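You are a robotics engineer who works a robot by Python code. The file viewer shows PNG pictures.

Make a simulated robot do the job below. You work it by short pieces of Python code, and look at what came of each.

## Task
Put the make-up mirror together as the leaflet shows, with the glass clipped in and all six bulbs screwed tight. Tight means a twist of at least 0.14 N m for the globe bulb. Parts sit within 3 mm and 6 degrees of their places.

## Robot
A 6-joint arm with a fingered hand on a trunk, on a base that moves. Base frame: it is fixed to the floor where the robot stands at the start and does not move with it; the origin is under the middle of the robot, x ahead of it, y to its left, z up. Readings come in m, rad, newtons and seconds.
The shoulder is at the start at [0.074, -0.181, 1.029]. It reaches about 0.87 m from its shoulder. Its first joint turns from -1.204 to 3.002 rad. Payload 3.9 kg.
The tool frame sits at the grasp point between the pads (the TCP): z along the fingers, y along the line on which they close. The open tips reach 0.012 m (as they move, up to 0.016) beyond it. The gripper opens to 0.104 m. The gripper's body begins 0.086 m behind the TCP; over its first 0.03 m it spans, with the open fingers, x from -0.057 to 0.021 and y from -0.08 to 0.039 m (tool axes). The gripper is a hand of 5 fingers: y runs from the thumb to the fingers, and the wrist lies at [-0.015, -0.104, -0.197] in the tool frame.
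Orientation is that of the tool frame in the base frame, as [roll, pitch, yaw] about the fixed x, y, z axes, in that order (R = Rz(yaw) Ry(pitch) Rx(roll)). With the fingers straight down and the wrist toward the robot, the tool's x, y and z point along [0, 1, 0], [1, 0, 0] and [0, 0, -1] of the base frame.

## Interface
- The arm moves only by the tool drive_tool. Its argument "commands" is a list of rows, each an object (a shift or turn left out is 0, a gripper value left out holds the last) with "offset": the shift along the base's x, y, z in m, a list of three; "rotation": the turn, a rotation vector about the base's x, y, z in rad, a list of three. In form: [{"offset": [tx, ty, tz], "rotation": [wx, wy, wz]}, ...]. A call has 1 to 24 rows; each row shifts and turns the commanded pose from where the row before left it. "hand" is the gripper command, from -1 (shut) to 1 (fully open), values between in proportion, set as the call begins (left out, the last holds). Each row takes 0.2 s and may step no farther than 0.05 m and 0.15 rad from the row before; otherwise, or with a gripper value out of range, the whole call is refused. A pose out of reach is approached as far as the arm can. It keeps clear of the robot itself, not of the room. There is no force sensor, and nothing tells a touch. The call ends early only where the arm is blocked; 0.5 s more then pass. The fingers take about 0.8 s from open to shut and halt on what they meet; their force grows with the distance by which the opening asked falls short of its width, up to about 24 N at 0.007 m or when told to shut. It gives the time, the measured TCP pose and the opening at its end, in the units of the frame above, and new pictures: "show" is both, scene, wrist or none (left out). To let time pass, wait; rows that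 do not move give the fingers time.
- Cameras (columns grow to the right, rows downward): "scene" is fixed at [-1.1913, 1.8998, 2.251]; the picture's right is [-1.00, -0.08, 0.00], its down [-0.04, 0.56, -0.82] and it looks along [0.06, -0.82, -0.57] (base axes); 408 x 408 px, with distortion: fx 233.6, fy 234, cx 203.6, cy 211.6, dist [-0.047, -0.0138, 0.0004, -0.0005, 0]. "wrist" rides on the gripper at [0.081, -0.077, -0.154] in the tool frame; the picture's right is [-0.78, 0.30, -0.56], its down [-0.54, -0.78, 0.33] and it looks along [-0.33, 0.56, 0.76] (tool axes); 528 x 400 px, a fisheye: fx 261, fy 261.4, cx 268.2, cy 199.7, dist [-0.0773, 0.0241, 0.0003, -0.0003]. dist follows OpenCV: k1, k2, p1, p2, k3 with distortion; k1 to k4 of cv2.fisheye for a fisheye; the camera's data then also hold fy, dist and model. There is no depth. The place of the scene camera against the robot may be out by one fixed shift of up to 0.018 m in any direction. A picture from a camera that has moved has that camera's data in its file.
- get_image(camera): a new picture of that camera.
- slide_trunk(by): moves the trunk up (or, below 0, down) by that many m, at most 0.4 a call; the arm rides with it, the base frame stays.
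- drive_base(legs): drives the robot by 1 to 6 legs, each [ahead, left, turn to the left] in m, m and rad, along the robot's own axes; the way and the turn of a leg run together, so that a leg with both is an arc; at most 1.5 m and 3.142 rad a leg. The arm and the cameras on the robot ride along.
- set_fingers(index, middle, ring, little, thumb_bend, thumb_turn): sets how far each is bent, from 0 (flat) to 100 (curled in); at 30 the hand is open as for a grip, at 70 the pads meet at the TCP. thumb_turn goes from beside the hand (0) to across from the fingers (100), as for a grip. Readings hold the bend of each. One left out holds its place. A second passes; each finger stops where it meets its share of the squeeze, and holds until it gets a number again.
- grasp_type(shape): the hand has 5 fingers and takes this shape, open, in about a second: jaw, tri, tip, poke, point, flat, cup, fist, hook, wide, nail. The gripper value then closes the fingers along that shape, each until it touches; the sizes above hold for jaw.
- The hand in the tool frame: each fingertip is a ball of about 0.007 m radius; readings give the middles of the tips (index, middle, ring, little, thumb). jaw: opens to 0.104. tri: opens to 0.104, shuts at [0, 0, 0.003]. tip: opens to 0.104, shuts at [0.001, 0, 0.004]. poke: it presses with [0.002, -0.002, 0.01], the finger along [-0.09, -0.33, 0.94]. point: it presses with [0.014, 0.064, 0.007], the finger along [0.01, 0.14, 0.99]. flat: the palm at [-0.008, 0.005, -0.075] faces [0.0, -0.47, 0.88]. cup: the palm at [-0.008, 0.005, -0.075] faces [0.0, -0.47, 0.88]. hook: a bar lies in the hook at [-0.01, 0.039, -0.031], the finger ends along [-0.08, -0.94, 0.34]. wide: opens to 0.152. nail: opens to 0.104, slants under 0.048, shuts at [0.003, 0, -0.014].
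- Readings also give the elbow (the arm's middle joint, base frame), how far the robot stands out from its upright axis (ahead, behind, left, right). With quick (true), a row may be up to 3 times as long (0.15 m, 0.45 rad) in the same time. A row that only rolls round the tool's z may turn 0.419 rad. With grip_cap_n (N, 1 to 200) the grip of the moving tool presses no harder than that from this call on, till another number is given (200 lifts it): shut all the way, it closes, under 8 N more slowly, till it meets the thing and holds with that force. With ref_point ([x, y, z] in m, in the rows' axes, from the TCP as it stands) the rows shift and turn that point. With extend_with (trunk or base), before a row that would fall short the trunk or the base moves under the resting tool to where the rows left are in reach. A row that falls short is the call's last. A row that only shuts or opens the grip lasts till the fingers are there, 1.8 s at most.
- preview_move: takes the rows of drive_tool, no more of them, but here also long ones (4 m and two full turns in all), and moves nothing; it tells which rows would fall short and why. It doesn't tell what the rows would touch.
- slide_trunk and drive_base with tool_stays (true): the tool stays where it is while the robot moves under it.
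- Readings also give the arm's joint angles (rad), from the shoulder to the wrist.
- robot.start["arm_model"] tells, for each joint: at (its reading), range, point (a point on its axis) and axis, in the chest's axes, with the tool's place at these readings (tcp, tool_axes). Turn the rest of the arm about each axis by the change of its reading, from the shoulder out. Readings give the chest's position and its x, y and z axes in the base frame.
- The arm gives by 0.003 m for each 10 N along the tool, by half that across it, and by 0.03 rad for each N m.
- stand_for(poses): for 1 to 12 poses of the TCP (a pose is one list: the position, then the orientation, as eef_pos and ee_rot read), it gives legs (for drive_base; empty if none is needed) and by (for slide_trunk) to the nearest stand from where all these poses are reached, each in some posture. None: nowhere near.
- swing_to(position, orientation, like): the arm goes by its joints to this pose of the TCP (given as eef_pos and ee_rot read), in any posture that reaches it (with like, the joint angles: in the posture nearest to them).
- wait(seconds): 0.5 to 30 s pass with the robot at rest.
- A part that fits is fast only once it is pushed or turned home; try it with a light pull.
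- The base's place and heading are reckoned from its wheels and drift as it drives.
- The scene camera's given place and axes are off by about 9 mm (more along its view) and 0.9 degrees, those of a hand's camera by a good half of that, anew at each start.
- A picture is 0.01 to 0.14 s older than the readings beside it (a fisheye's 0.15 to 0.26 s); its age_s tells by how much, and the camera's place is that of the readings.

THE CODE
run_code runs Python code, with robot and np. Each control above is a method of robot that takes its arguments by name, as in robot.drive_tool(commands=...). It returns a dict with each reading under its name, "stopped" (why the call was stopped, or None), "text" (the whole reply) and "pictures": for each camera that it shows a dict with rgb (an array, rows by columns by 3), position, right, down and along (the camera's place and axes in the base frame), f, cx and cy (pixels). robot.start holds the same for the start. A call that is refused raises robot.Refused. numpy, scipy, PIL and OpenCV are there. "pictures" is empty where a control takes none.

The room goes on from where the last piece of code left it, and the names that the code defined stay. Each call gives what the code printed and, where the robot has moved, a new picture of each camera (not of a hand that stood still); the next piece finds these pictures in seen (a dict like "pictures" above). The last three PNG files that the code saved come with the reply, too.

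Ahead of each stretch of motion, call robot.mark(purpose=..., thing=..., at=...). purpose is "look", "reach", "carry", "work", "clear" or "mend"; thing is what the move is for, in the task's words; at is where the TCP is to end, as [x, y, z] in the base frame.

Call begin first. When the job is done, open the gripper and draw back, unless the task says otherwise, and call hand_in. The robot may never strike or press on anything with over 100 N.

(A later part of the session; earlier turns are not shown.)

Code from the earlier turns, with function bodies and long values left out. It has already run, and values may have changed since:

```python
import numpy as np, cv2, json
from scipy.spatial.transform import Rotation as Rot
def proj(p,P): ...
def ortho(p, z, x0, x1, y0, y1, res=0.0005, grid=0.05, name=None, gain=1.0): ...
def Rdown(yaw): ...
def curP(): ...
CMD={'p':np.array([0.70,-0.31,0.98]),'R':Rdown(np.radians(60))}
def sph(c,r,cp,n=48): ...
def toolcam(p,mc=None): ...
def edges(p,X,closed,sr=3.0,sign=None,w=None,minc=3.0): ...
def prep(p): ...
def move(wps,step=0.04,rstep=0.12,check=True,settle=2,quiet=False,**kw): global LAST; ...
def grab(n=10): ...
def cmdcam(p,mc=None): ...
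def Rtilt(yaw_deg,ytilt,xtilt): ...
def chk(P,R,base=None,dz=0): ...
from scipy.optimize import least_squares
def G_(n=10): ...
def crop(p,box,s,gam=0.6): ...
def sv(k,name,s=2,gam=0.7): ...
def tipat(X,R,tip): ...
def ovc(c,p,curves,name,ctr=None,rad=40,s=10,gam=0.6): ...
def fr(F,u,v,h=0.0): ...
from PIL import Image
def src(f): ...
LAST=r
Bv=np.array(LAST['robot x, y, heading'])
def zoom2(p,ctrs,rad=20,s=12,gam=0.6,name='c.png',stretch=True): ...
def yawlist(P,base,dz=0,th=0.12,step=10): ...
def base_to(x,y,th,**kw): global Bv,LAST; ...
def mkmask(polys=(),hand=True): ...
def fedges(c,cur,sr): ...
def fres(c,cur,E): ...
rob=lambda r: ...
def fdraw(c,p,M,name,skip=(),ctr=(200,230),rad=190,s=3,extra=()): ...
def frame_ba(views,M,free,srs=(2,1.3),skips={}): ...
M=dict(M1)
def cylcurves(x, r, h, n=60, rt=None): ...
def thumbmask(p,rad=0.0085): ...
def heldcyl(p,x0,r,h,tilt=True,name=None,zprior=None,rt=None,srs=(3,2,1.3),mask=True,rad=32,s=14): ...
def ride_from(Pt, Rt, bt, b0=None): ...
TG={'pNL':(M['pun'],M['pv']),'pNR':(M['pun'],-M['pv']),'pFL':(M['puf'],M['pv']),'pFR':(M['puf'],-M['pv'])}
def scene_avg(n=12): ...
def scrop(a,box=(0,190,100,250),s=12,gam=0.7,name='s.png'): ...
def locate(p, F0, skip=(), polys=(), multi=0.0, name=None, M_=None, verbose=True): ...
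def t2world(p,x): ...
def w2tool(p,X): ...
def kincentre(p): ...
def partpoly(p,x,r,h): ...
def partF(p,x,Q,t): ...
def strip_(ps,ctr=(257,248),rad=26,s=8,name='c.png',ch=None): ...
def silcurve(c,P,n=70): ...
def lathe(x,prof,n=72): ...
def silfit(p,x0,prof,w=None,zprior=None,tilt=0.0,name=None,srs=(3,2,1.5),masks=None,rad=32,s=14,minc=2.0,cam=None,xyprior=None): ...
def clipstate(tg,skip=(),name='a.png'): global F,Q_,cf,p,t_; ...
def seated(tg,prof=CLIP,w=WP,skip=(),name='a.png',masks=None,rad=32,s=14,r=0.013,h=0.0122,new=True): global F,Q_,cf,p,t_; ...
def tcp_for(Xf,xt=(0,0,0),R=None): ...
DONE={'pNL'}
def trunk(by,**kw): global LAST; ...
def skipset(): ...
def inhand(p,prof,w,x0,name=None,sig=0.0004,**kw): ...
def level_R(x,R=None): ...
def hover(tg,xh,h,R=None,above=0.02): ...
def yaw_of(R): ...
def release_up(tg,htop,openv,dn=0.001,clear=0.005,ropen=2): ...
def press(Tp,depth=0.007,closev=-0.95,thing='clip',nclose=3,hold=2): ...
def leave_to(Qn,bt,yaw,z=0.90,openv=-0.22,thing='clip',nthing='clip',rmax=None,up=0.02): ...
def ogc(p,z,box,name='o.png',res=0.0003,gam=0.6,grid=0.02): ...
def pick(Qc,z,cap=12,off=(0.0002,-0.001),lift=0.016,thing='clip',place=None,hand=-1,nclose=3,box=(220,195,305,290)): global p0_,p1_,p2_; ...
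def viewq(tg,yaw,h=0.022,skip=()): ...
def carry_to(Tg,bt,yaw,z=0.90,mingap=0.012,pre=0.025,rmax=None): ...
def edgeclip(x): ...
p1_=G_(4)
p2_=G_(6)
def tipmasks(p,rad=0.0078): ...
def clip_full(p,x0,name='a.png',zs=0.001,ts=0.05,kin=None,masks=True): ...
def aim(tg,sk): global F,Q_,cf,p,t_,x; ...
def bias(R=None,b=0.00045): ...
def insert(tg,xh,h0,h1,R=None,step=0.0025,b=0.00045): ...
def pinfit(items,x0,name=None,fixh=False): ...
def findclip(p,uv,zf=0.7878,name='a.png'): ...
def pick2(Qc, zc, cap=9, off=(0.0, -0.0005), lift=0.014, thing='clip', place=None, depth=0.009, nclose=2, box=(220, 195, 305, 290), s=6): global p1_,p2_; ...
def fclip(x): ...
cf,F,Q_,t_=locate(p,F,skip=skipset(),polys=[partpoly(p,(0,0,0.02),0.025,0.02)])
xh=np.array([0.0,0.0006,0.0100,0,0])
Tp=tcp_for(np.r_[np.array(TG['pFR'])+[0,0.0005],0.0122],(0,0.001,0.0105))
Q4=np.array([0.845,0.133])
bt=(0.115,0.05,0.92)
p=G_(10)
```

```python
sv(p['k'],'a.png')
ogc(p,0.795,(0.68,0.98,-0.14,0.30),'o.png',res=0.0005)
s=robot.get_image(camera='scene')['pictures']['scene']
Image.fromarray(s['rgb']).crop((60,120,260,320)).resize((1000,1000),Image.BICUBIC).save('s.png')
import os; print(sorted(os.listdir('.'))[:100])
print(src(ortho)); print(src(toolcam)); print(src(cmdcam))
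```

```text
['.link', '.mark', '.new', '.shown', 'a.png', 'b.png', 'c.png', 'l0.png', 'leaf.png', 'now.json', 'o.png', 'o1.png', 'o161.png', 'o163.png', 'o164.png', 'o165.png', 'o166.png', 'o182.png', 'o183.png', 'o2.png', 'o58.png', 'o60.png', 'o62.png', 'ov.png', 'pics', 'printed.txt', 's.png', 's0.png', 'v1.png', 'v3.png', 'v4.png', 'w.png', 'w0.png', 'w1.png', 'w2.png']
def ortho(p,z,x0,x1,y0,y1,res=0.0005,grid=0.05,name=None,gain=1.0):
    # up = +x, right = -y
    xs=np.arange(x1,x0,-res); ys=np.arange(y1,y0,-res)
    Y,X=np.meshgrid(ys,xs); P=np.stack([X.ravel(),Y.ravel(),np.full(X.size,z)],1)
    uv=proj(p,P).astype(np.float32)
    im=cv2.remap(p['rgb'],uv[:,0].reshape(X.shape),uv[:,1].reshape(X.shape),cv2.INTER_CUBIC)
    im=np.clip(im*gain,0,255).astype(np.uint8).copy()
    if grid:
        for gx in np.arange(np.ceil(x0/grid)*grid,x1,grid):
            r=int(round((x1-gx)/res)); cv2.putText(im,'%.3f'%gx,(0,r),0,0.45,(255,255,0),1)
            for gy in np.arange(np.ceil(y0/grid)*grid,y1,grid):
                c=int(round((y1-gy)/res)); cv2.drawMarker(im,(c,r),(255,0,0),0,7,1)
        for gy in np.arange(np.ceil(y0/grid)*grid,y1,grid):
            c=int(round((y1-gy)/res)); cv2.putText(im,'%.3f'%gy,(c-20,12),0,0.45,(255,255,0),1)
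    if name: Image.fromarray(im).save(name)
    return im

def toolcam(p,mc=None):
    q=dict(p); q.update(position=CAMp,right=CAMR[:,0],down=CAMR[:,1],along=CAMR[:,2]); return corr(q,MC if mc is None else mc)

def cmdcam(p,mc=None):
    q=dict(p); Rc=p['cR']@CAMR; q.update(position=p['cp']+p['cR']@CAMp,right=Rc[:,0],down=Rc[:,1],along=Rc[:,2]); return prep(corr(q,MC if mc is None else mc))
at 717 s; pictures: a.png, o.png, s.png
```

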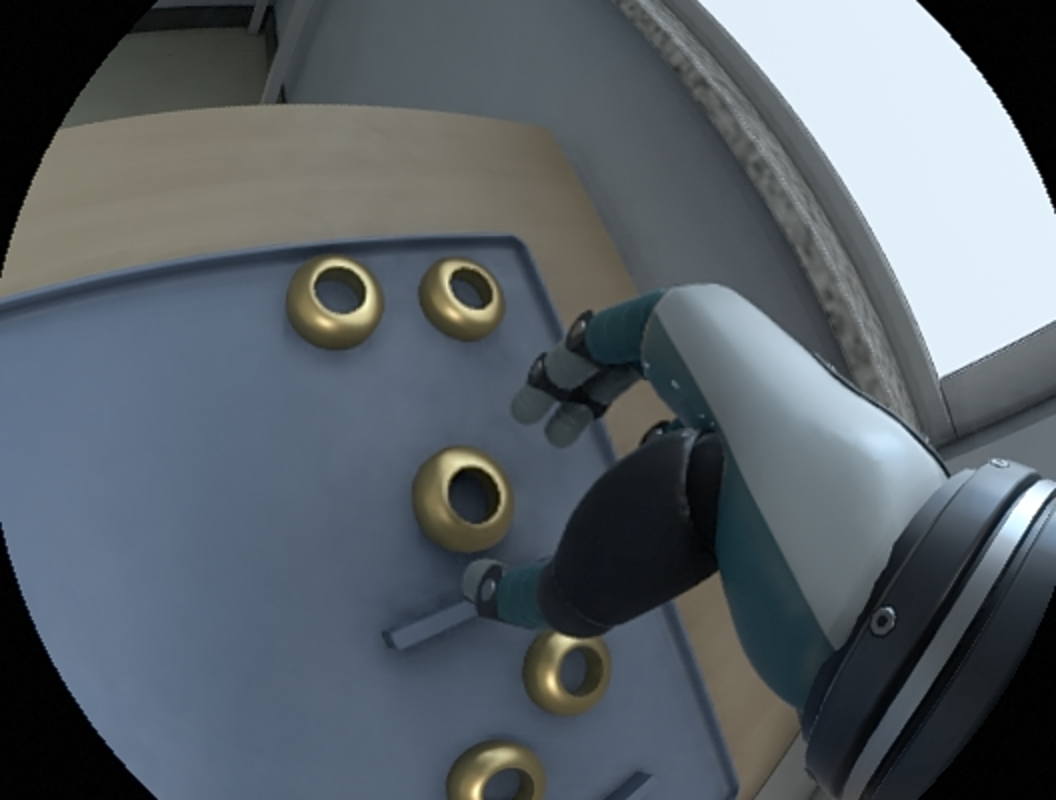

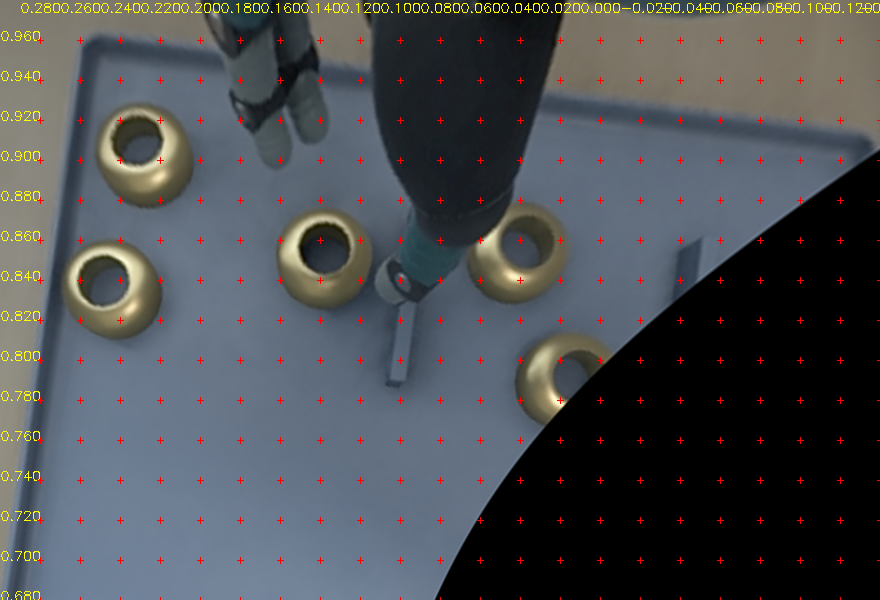

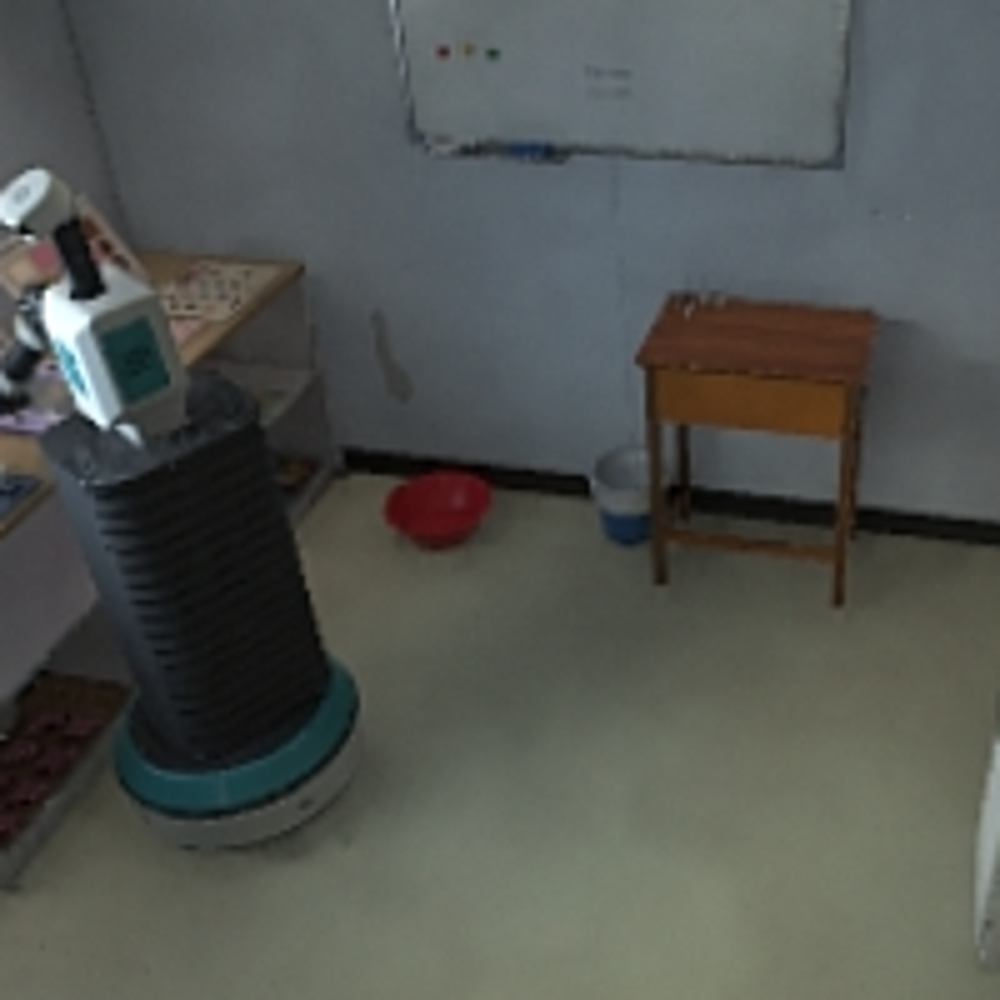

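View leaf.png

```text
The path leaf.png is not an absolute path, it should start with `/`. Maybe you meant /leaf.png?
```

```python
import os; print(os.getcwd())
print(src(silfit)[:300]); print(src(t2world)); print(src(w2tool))
zoom2(p,[(232,250),(168,151),(231,150)],rad=32,s=7,name='c.png')
Image.open('leaf.png').save('b.png')
```

```text
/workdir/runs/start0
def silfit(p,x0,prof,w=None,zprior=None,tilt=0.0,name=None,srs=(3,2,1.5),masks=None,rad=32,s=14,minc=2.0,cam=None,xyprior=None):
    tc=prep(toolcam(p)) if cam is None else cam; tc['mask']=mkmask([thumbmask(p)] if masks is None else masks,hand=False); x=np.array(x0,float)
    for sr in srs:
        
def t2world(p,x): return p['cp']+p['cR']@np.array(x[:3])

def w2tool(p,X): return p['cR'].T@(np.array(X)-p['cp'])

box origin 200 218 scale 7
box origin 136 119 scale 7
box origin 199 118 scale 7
at 717 s; pictures: c.png, b.png
```

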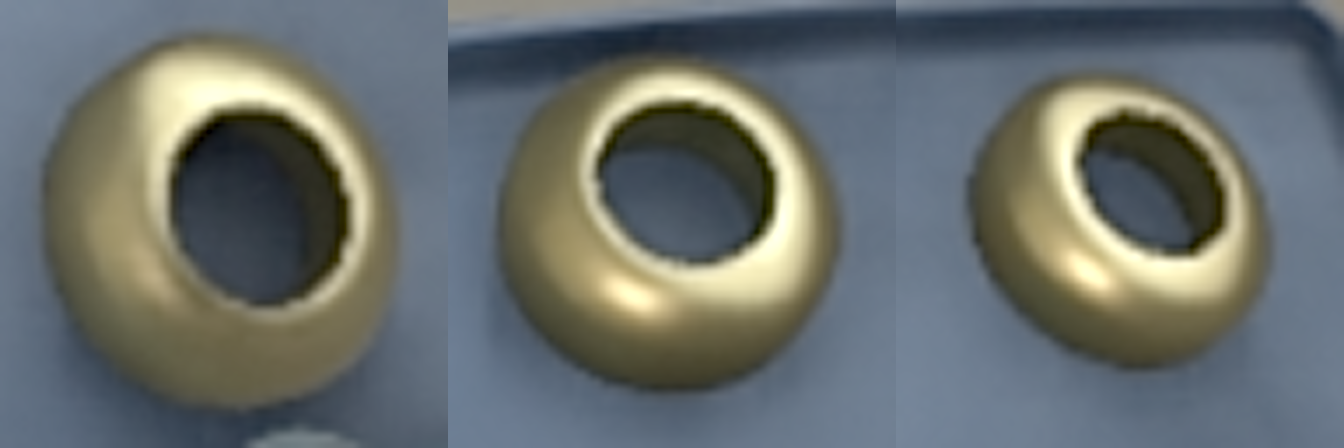

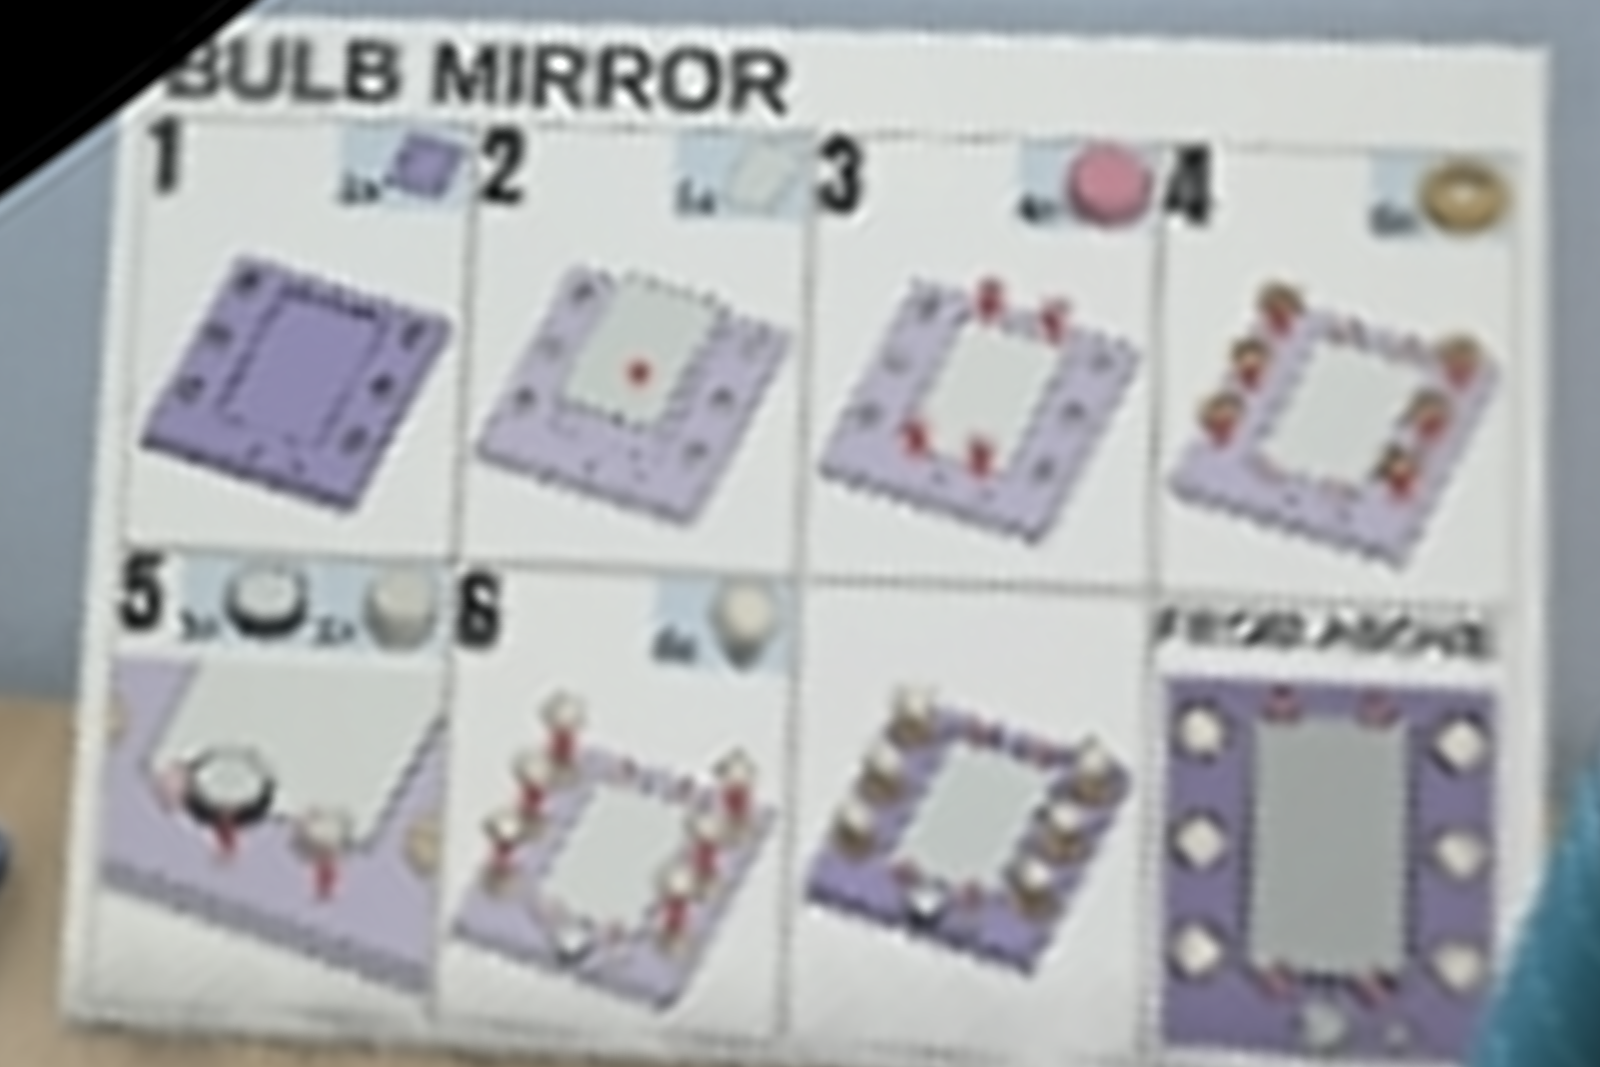

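```python
WG=(0.3,0.7,-1.0)
CP=dict(r=0.0235,h0=0.0065,H=0.0136,rh=0.0125,rt=0.015,b=0.0012)
def colprof2(c=None):
    c=CP if c is None else c
    r,h0,H,rt,b=c['r'],c['h0'],c['H'],c['rt'],c['b']
    o=[(r,0),(r,h0)]; d=np.array([rt-r,H-h0]); nrm=np.array([d[1],-d[0]])/np.linalg.norm(d)
    for s in (0.25,0.5,0.75): q=np.array([r,h0])+d*s+nrm*b*4*s*(1-s); o.append(tuple(q))
    return o+[(rt,H)]
def holec(x,c=None,n=36):
    c=CP if c is None else c; return lathe(x,[(c['rh'],c['H'])],n)
def coledges(tc,x,sr,c=None):
    S=silcurve(tc,lathe(x,colprof2(c)),90); i,e,n,st=edges(tc,S,True,sr,w=tuple(-a for a in WG),minc=2.0)
    i2,e2,n2,st2=edges(tc,holec(x,c),True,sr,w=(0.5,0.5,0),minc=8); return e,n,i2,e2,n2
def colres(tc,x,E,c=None):
    e,n,i2,e2,n2=E; uv=proj(tc,lathe(x,colprof2(c)))
    return np.r_[(uv@n.T).max(0)-np.sum(e*n,1),np.sum((proj(tc,holec(x,c)[i2])-e2)*n2,1)]
def colfit(p,x0,zs=0.0003,ts=0.002,kin=None,masks=None,name=None,srs=(4,2.5,1.5),quiet=False):
    tc=prep(toolcam(p)); tc['mask']=mkmask(tipmasks(p) if masks is None else masks,hand=False); x=np.array(x0,float); kc=kincentre(p)
    for sr in srs:
        E=coledges(tc,x,sr)
        def f(x):
            mid=lathe(x,[(0,0.005)],1)[0]
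            return np.r_[rob(colres(tc,x,E)/0.3),(x[3:5]-np.array(x0[3:5]))/ts,(x[2]-x0[2])/zs,[] if kin is None else (mid[:2]-kc[:2]-[0.0002,0.0003])/kin]
        x=least_squares(f,x,x_scale=[0.001]*3+[0.02]*2).x
    med=np.median(np.abs(colres(tc,x,E)))
    if name:
        cv=[silcurve(tc,lathe(x,colprof2()),120),holec(x,n=60)]; im=ovc(tc,p,cv,None,rad=48,s=9,gam=0.6); u,v=proj(tc,np.vstack(cv)).mean(0).astype(int)
        for a in np.vstack([E[0],E[3]]): cv2.circle(im,(int((a[0]-u+48+0.5)*9),int((a[1]-v+48+0.5)*9)),2,(0,0,255),-1)
        Image.fromarray(im).save(name)
    if not quiet: print('collar',np.round(x[:3]*1000,2),'tilt deg',np.round(np.degrees(x[3:5]),1),len(E[0]),len(E[3]),'med',round(med,2),'kin',np.round(kc*1000,1))
    return x
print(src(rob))
xs=[]
for k,Qc in enumerate([(0.852,0.137),(0.836,0.243),(0.904,0.227)]):
    x0=np.r_[w2tool(p,[*Qc,0.7885]),0,0]; x=colfit(p,x0,name='abc'[k]+'.png',srs=(5,3,2,1.5)); xs.append(x); print(t2world(p,x))
tc=prep(toolcam(p)); tc['mask']=mkmask(tipmasks(p),hand=False)
keys=['r','h0','H','rh','rt','b']; c0=np.array([CP[k] for k in keys])
y=np.r_[c0,np.concatenate([x[:2] for x in xs])]
for it in range(2):
    cc=dict(zip(keys,y[:6])); Es=[coledges(tc,np.r_[y[6+2*j:8+2*j],xs[j][2],0,0],1.5,cc) for j in range(3)]
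    y=least_squares(lambda y: np.concatenate([rob(colres(tc,np.r_[y[6+2*j:8+2*j],xs[j][2],0,0],Es[j],dict(zip(keys,y[:6])))/0.3) for j in range(3)]+[(y[:6]-c0)/0.002]),y,x_scale=0.001).x
print(dict(zip(keys,np.round(y[:6]*1000,2))))
```

```text
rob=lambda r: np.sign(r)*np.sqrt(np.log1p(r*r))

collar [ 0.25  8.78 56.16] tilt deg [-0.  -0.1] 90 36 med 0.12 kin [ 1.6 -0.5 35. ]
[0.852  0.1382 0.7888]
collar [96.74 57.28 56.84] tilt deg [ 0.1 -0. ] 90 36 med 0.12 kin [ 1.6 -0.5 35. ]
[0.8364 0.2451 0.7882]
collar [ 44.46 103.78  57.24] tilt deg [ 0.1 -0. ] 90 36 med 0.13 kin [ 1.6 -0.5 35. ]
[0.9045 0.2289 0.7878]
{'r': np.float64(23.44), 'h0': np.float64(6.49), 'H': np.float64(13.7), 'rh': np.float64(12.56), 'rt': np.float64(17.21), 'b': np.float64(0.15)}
at 717 s; pictures: a.png, b.png, c.png
```

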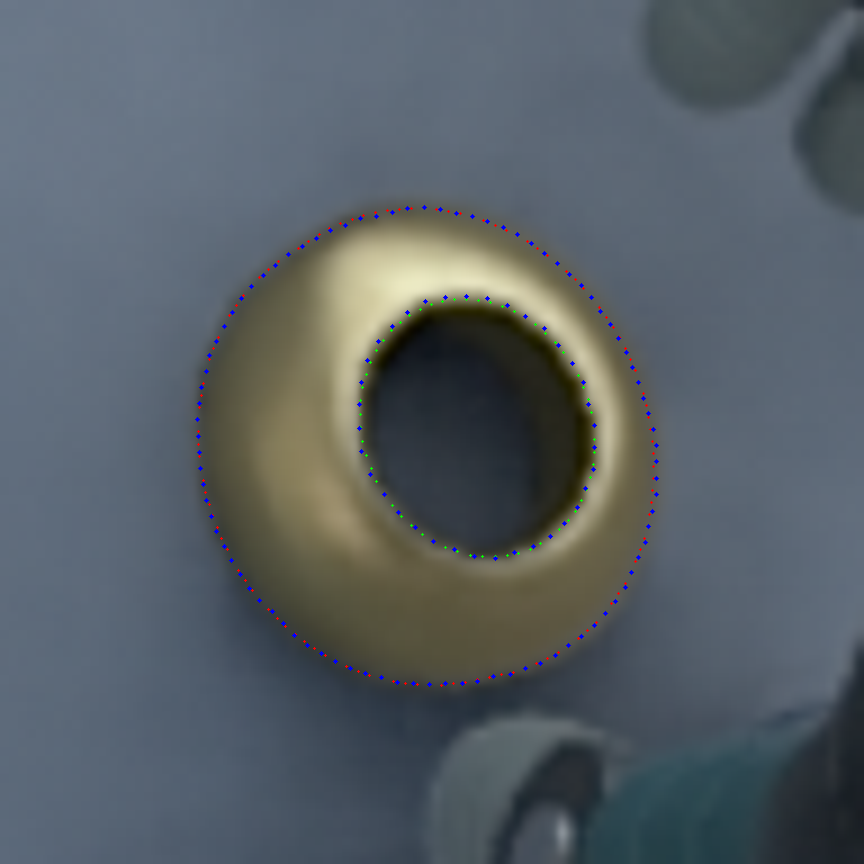

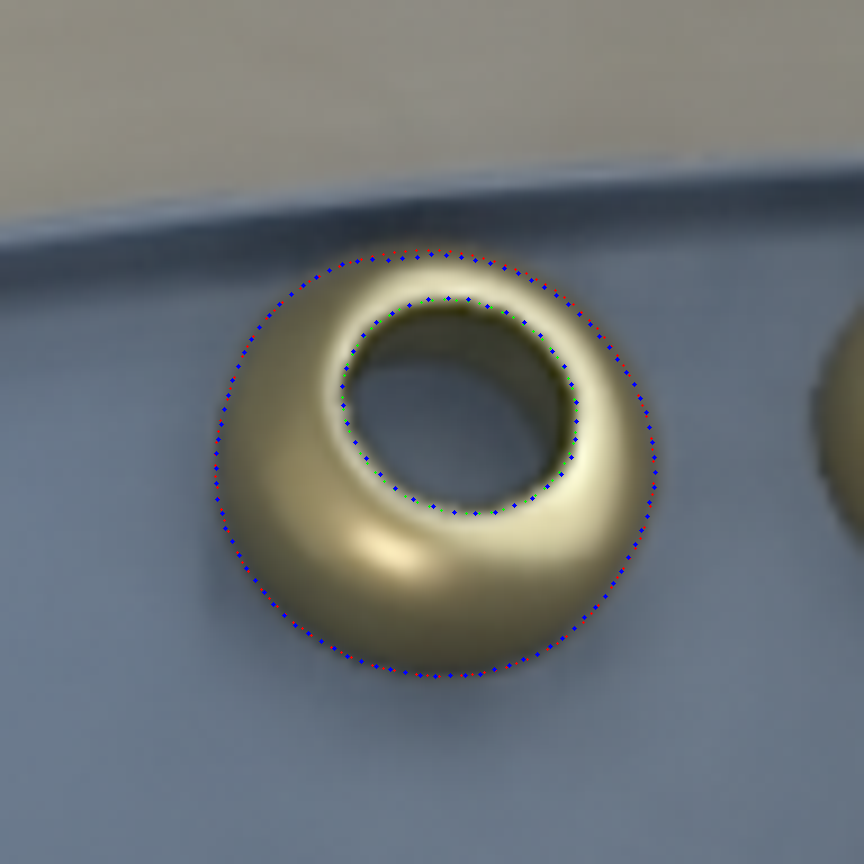

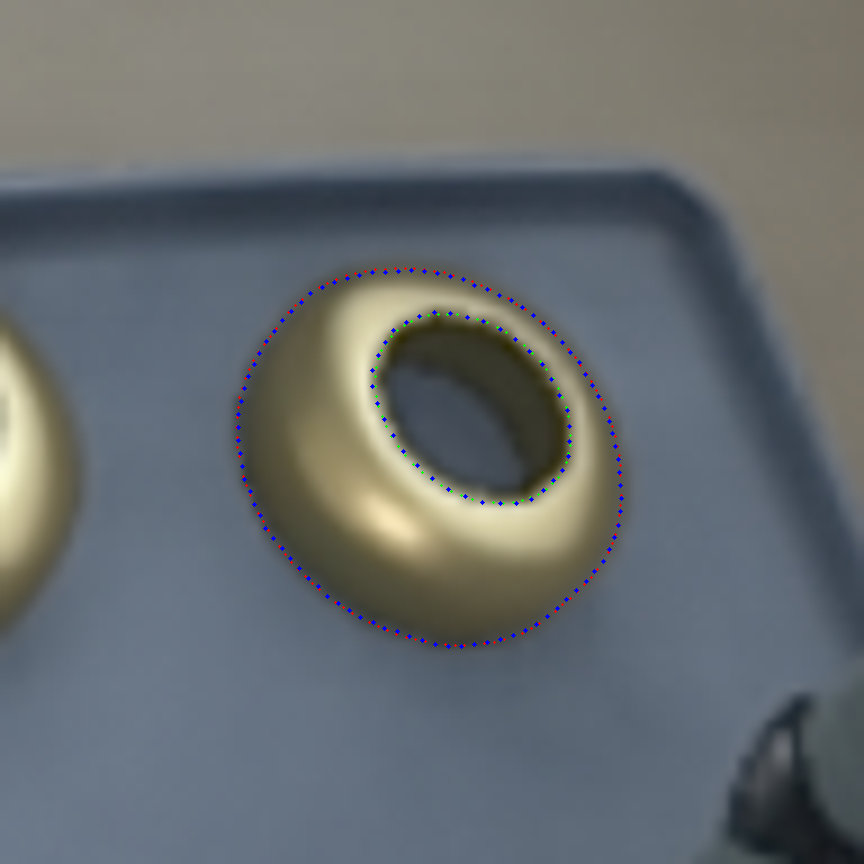

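```python
CP.update(r=0.02344,h0=0.0065,H=0.0137,rh=0.01256,rt=0.0172,b=0.00015)
print(np.round(np.array(LAST['fingertips'])*1000,1),LAST['bend'],LAST['finger_gap'])
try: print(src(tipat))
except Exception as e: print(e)
COL={}
for k,Qc in dict(c4=(0.852,0.138),c3=(0.855,0.04),c2=(0.79,0.017),c5=(0.8364,0.245),c6=(0.9045,0.229)).items():
    x=colfit(p,np.r_[w2tool(p,[*Qc,0.7885]),0,0],name='b.png' if k=='c3' else None,srs=(5,3,2,1.5)); COL[k]=t2world(p,x); print(k,COL[k])
SK={'%d%s'%(i,s):np.array([(i-1)*M['su'],M['sv']*(1 if s=='L' else -1)]) for i in range(3) for s in 'LR'}
for k,tg in SK.items():
    W_=fr(F,tg[0],tg[1],0.01); d=W_[:2]-Bv[:2]; print(k,np.round(W_,3),np.round(np.linalg.norm(d),3),np.round(np.degrees(np.arctan2(d[1],d[0])),1),[(y,viewq(tg,y,0.03,skip=skipset())) for y in (-50,-30,-10,10)])
```

```text
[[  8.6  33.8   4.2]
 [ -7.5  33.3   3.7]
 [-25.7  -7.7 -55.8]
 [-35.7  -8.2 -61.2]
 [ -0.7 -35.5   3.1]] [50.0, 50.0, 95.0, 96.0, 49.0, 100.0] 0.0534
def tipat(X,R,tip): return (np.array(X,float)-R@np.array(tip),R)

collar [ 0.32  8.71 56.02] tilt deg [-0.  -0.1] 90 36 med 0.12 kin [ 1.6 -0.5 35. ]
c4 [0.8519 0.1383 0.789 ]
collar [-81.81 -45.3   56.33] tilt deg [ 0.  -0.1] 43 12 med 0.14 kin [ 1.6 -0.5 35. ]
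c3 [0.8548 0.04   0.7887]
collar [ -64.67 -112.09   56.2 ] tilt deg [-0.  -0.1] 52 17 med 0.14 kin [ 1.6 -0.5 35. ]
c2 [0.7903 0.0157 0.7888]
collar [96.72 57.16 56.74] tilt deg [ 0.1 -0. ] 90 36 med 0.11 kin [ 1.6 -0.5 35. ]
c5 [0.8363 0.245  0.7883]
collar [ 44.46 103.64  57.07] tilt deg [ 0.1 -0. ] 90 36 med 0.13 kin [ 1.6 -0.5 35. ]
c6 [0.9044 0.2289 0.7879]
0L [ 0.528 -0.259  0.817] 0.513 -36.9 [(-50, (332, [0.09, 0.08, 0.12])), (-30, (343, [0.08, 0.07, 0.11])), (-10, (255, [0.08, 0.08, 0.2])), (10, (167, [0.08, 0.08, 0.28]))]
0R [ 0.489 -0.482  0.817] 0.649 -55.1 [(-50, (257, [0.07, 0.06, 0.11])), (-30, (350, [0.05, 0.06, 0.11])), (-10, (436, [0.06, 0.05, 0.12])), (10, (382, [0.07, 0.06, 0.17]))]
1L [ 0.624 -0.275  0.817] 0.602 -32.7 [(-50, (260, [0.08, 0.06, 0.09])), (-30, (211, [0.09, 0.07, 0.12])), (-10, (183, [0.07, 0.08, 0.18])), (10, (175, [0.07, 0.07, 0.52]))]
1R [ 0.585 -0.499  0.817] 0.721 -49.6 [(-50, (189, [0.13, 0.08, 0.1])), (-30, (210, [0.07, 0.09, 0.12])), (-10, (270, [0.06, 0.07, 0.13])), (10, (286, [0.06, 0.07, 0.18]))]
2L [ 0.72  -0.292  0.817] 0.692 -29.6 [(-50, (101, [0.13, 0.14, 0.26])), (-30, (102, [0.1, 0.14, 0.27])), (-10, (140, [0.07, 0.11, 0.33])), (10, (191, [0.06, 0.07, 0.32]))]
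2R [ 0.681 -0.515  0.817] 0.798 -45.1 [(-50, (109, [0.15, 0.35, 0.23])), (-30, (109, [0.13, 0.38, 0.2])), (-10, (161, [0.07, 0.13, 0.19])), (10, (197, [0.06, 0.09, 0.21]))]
at 717 s; pictures: b.png
```

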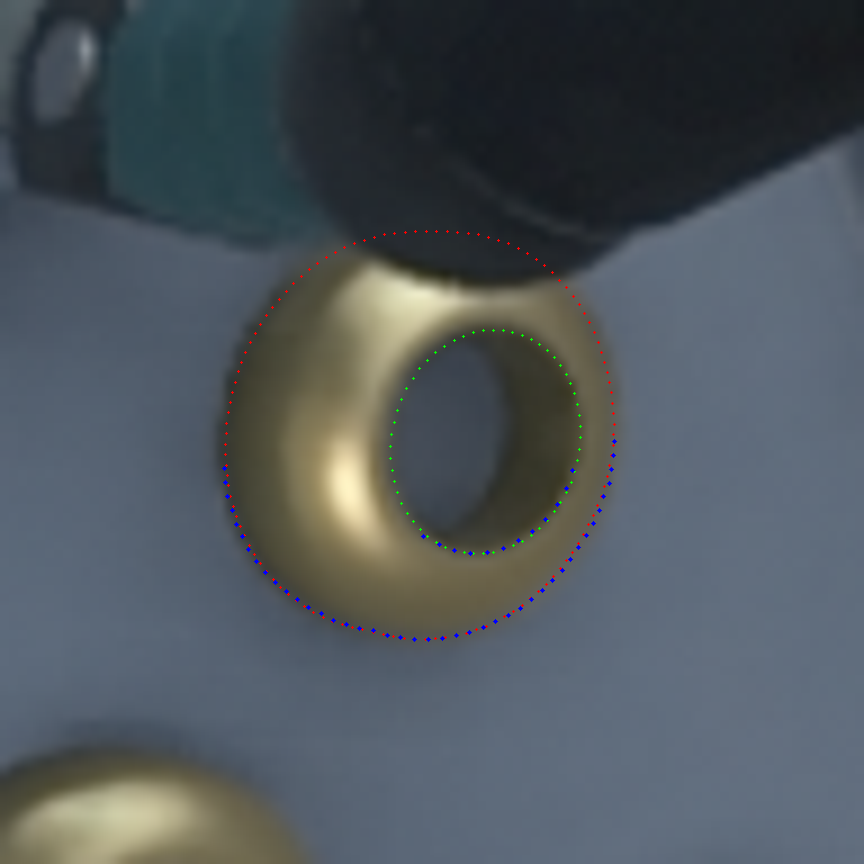

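```python
def colpick(Qc,Qp,place,zc=0.798,hp=0.0137,cap=9,off=(0.0,-0.0007),depth=0.008,dp=0.0048,Rp=None):
    global p1_,p2_,xh
    Rg=CMD['R'].copy(); T=np.r_[(np.array(Qc[:2])-off[0]*Rg[:2,0]-off[1]*Rg[:2,1]),zc]
    Rp=Rg if Rp is None else Rp
    robot.mark(purpose='reach',thing='collar',at=list(T))
    w=[(T+[0,0,0.02],Rg,0.02)] if CMD['p'][2]>zc+0.024 else []
    move(w+[(T+[0,0,0.005],Rg,0.008),(T-[0,0,0.001],Rg,0.004)],settle=1,quiet=True)
    move([],check=False,settle=2,hand=-1,grip_cap_n=cap)
    move([(T-[0,0,depth],Rg,0.0035)],settle=1)
    p1_=G_(2); g0=LAST['finger_gap']
    if not 0.042<g0<0.049: print('odd gap',g0); return
    if Qp is None: return
    Tp=np.r_[(np.array(Qp[:2])-off[0]*Rp[:2,0]-off[1]*Rp[:2,1]),zc+hp]
    robot.mark(purpose='carry',thing='collar',at=list(place))
    move([(T+[0,0,0.021],Rg,0.011),(Tp+[0,0,0.008],Rp,0.035),(Tp+[0,0,0.007],Rp),(Tp-[0,0,dp],Rp,0.004)],settle=2)
    p2_=G_(8); print(np.round(np.array(LAST['fingertips'])[[0,1,4]]*1000,1).tolist())
    xh=colfit(p2_,np.r_[0.0003,0,0.0085,0,0],zs=0.002,ts=0.03,kin=0.0005,name='a.png')
    ims=[np.array(crop(q,(200,175,320,305),5,0.6)) for q in (p1_,p2_)]; Image.fromarray(np.hstack(ims)).save('c.png')
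print(chk([0.855,0.04,0.81],Rdown(np.radians(35))),chk([0.852,0.138,0.79],Rdown(np.radians(35))))
colpick(COL['c4'],COL['c3'],fr(F,*SK['2L'],0.012))
```

```text
(np.float64(0.48), array([ 0.03,  0.97,  0.  ,  1.45,  0.82, -0.86,  0.26])) (np.float64(0.71), array([ 0.35,  0.64,  0.  ,  1.29,  0.52, -1.01,  0.15]))
t 720.1 pos [0.8543 0.1428 0.7954] err [ 1.8  4.1 -1.6] rot [  8.2  -4.8 -13.7] gap 0.0407 q [ 0.36  0.64  1.31  0.5  -1.02  0.18]
t 720.8 pos [0.8533 0.1432 0.7963] err [0.8 4.5 6.3] rot [  7.3  -5.4 -13.7] gap 0.039 q [ 0.37  0.64  1.29  0.5  -1.02  0.17]
odd gap 0.039
at 721 s; pictures: scene, wrist
```

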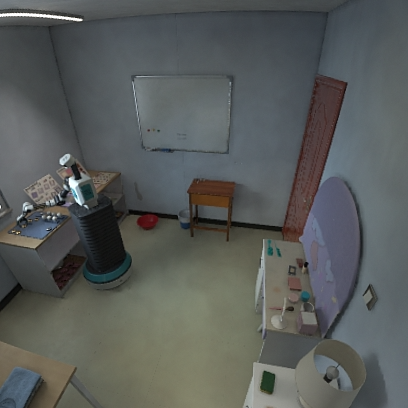

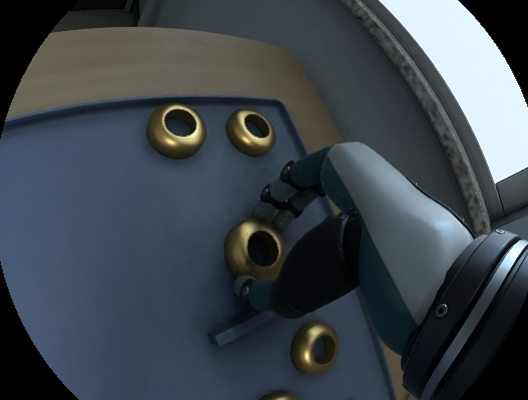

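```python
p=G_(8); print(np.round(np.array(LAST['fingertips'])*1000,1),LAST['bend'],LAST['finger_gap'])
x=colfit(p,np.r_[0.0003,0,0.0105,0,0],zs=0.002,ts=0.03,name='a.png')
crop(p,(200,175,320,305),8,0.6).save('c.png')
```

```text
[[  8.6  24.    4. ]
 [ -8.4  22.3   2.6]
 [-25.1  -6.3 -64.7]
 [-36.6  -6.2 -68.8]
 [  0.8 -30.4   2.5]] [57.0, 58.0, 100.0, 100.0, 54.0, 100.0] 0.039
collar [-0.54 -2.27  9.89] tilt deg [-0.1 -1.3] 49 33 med 0.12 kin [ 2.7 -2.9 27.6]
at 721 s; pictures: a.png, c.png
```

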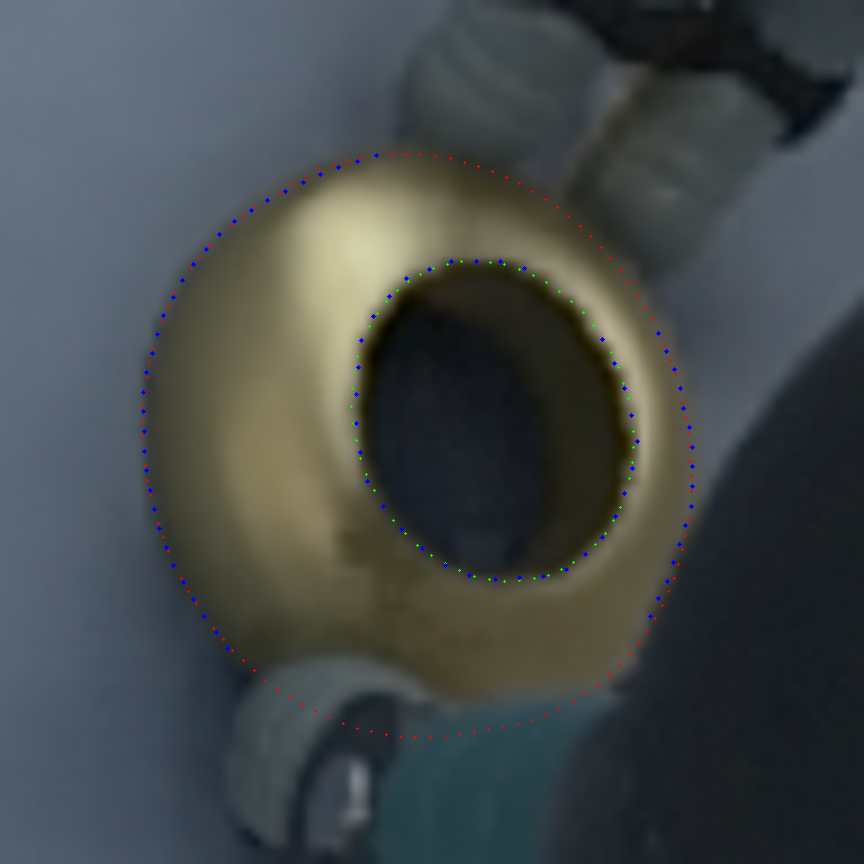

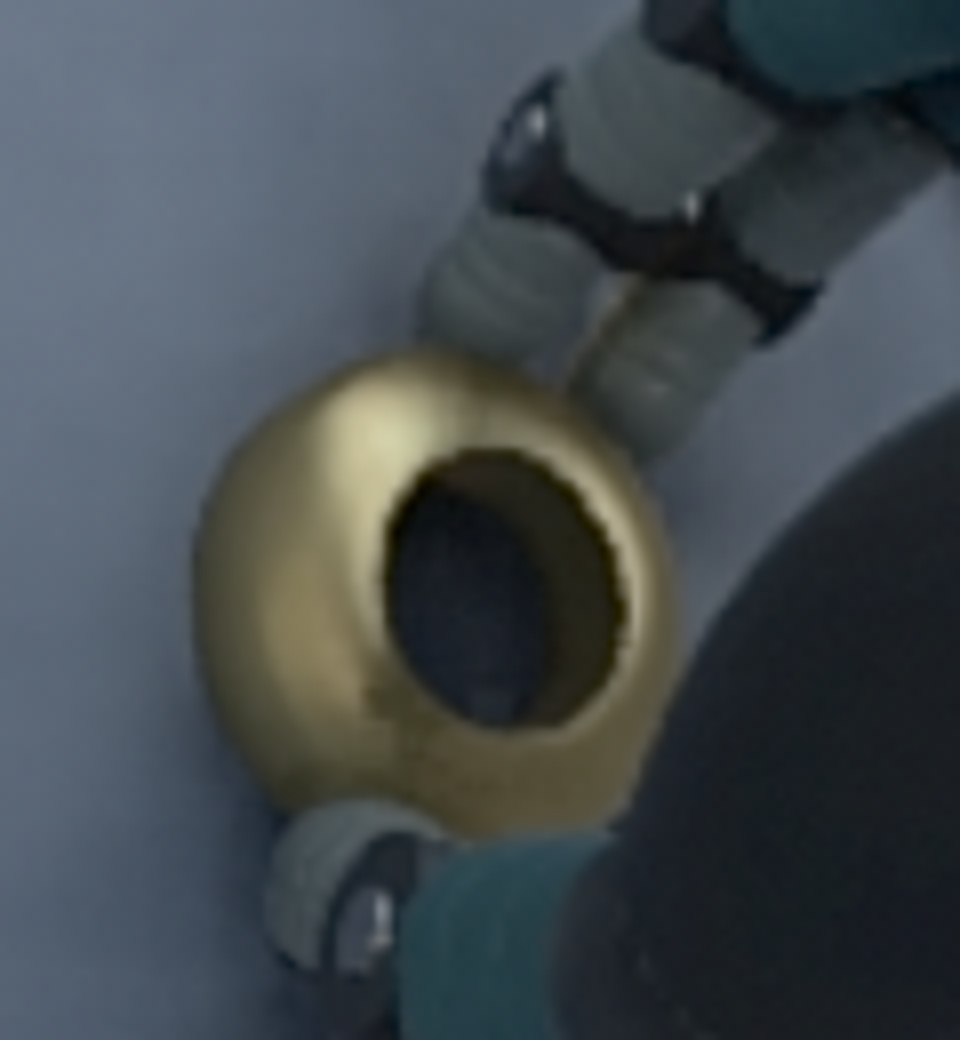

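```python
robot.mark(purpose='carry',thing='collar',at=list(fr(F,*SK['2L'],0.012)))
T=CMD['p'].copy(); T[2]=0.798
move([(T+[0,0,0.008],None,0.008)],settle=2)
qs=[]
for i in range(3):
    q=G_(2); qs.append(q); print(LAST['time'],np.round(np.array(q['tips'])[[0,1,4]]*1000,1).tolist())
for q in qs: x=colfit(q,np.r_[-0.0005,-0.002,0.0105,0,0],zs=0.002,ts=0.03,name='a.png')
ims=[np.array(crop(q,(200,175,320,305),4,0.6)) for q in [p]+qs]; Image.fromarray(np.hstack(ims)).save('c.png')
```

```text
t 722.1 pos [0.8546 0.1412 0.8054] err [ 2.1  2.5 -0.6] rot [ 10.4  -8.1 -14.7] gap 0.0287 q [ 0.35  0.65  1.34  0.5  -1.04  0.2 ]
722.1 [[8.4, 17.7, 3.6], [-8.7, 19.2, 2.6], [-0.8, -20.8, 1.5]]
722.1 [[8.4, 17.7, 3.6], [-8.7, 19.2, 2.6], [-0.8, -20.8, 1.5]]
722.1 [[8.4, 17.7, 3.6], [-8.7, 19.2, 2.6], [-0.8, -20.8, 1.5]]
collar [ 0.28  0.06 10.81] tilt deg [-0.8  1.2] 25 0 med 0.13 kin [-1.8 -0.2 20.6]
collar [ 0.28 -0.2  10.19] tilt deg [-1.6  1.2] 26 0 med 0.19 kin [-1.8 -0.2 20.6]
collar [ 0.02  0.45 11.14] tilt deg [-0.7  0.7] 26 0 med 0.24 kin [-1.8 -0.2 20.6]
at 722 s; pictures: scene, wrist, a.png, c.png
```

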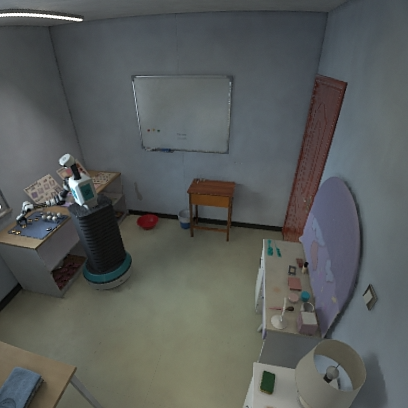

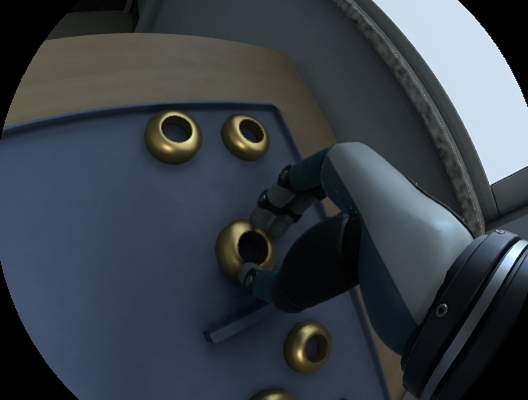

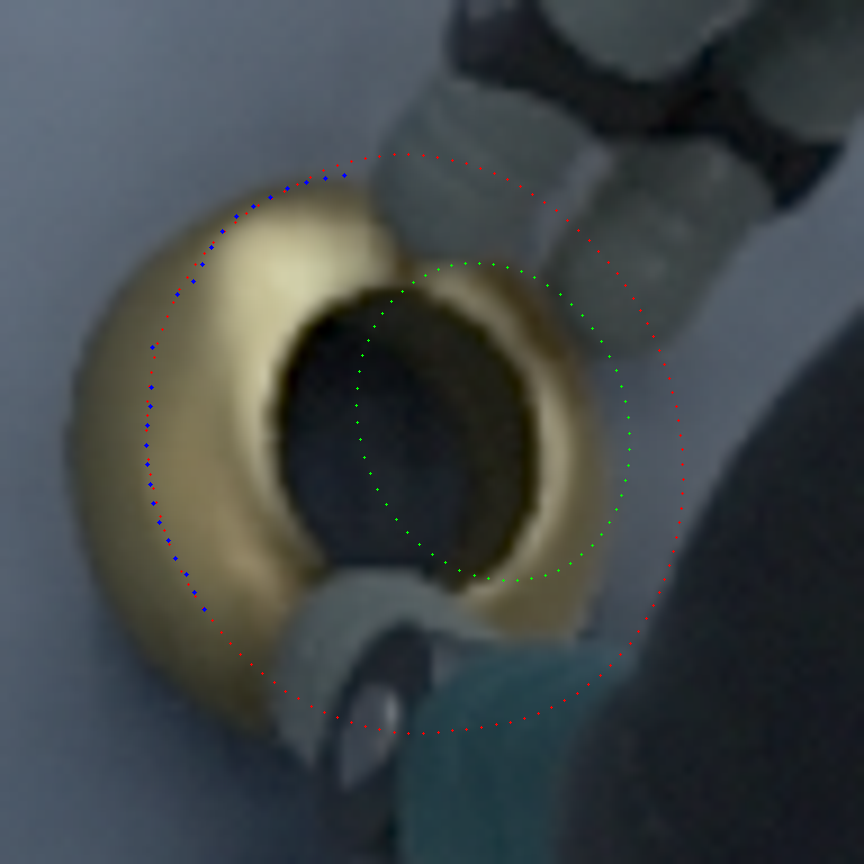

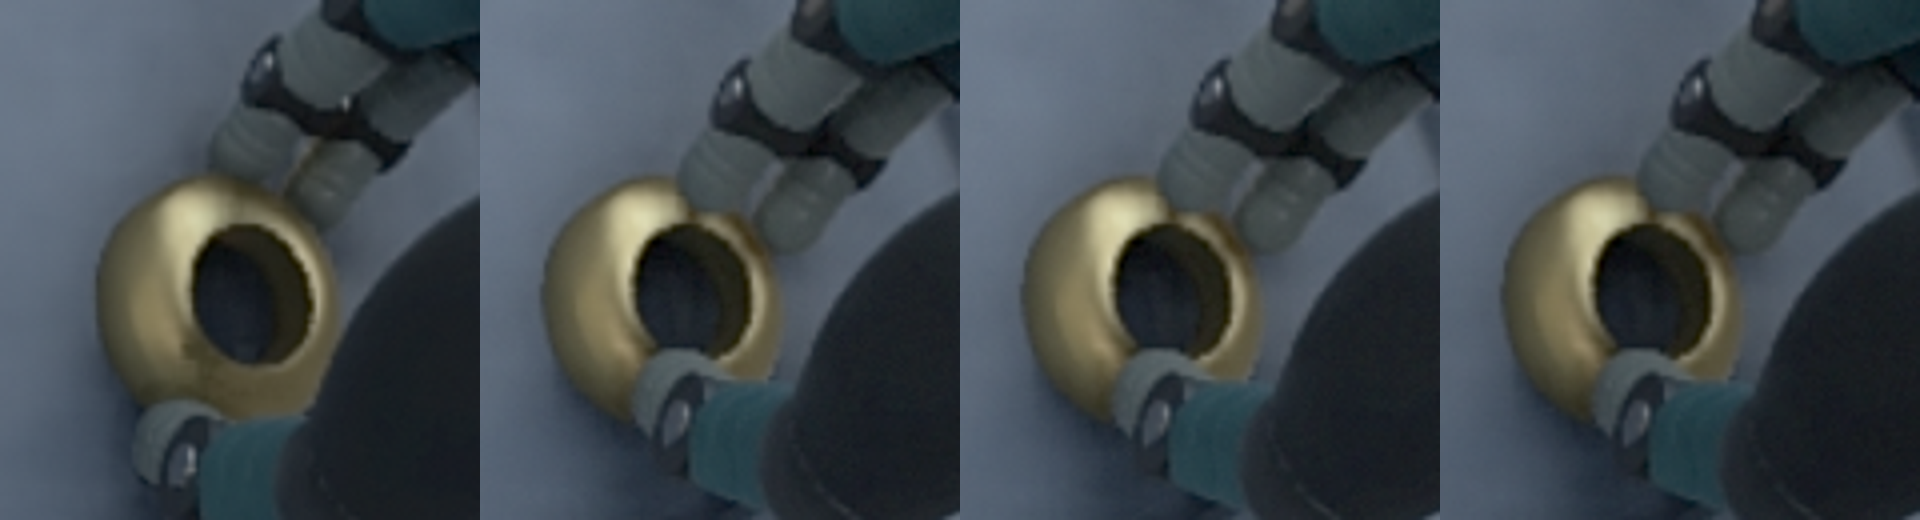

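```python
p0_=p; p=G_(8)
xa=colfit(p0_,np.r_[-0.0005,-0.002,0.0100,0,0],zs=0.0005,ts=0.01)
xb=colfit(p,np.r_[0.0005,-0.002,0.018,0,0],zs=0.002,ts=0.01,name='a.png',srs=(6,4,2,1.5))
def tiprel(q,x):
    R=Rot.from_rotvec([x[3],x[4],0]).as_matrix(); T=(np.array(q['tips'])[[0,1,4]]-x[:3])@R
    return np.round(np.c_[np.hypot(T[:,0],T[:,1])*1000,-T[:,2]*1000,np.degrees(np.arctan2(T[:,1],T[:,0]))],1).tolist()
print(tiprel(p0_,xa)); print(tiprel(p,xb))
ims=[]
for q in (p0_,p):
    tc=toolcam(q); ims.append(ovc(tc,q,[sph(np.array(q['tips'][i]),0.007,tc['position'],40) for i in (0,1,4)],None,ctr=(256,245),rad=55,s=7))
Image.fromarray(np.hstack(ims)).save('c.png')
```

```text
collar [-0.47 -2.27  9.84] tilt deg [-0.2 -0.9] 49 33 med 0.12 kin [ 2.7 -2.9 27.6]
collar [ 2.91 -2.15 17.51] tilt deg [ 0.1 -1. ] 49 24 med 0.12 kin [-1.8 -0.2 20.6]
[[27.8, 5.9, 71.1], [25.9, 7.0, 108.1], [28.1, 7.5, -87.6]]
[[20.5, 14.0, 75.2], [24.4, 14.7, 119.1], [19.1, 15.9, -102.1]]
at 722 s; pictures: a.png, c.png
```

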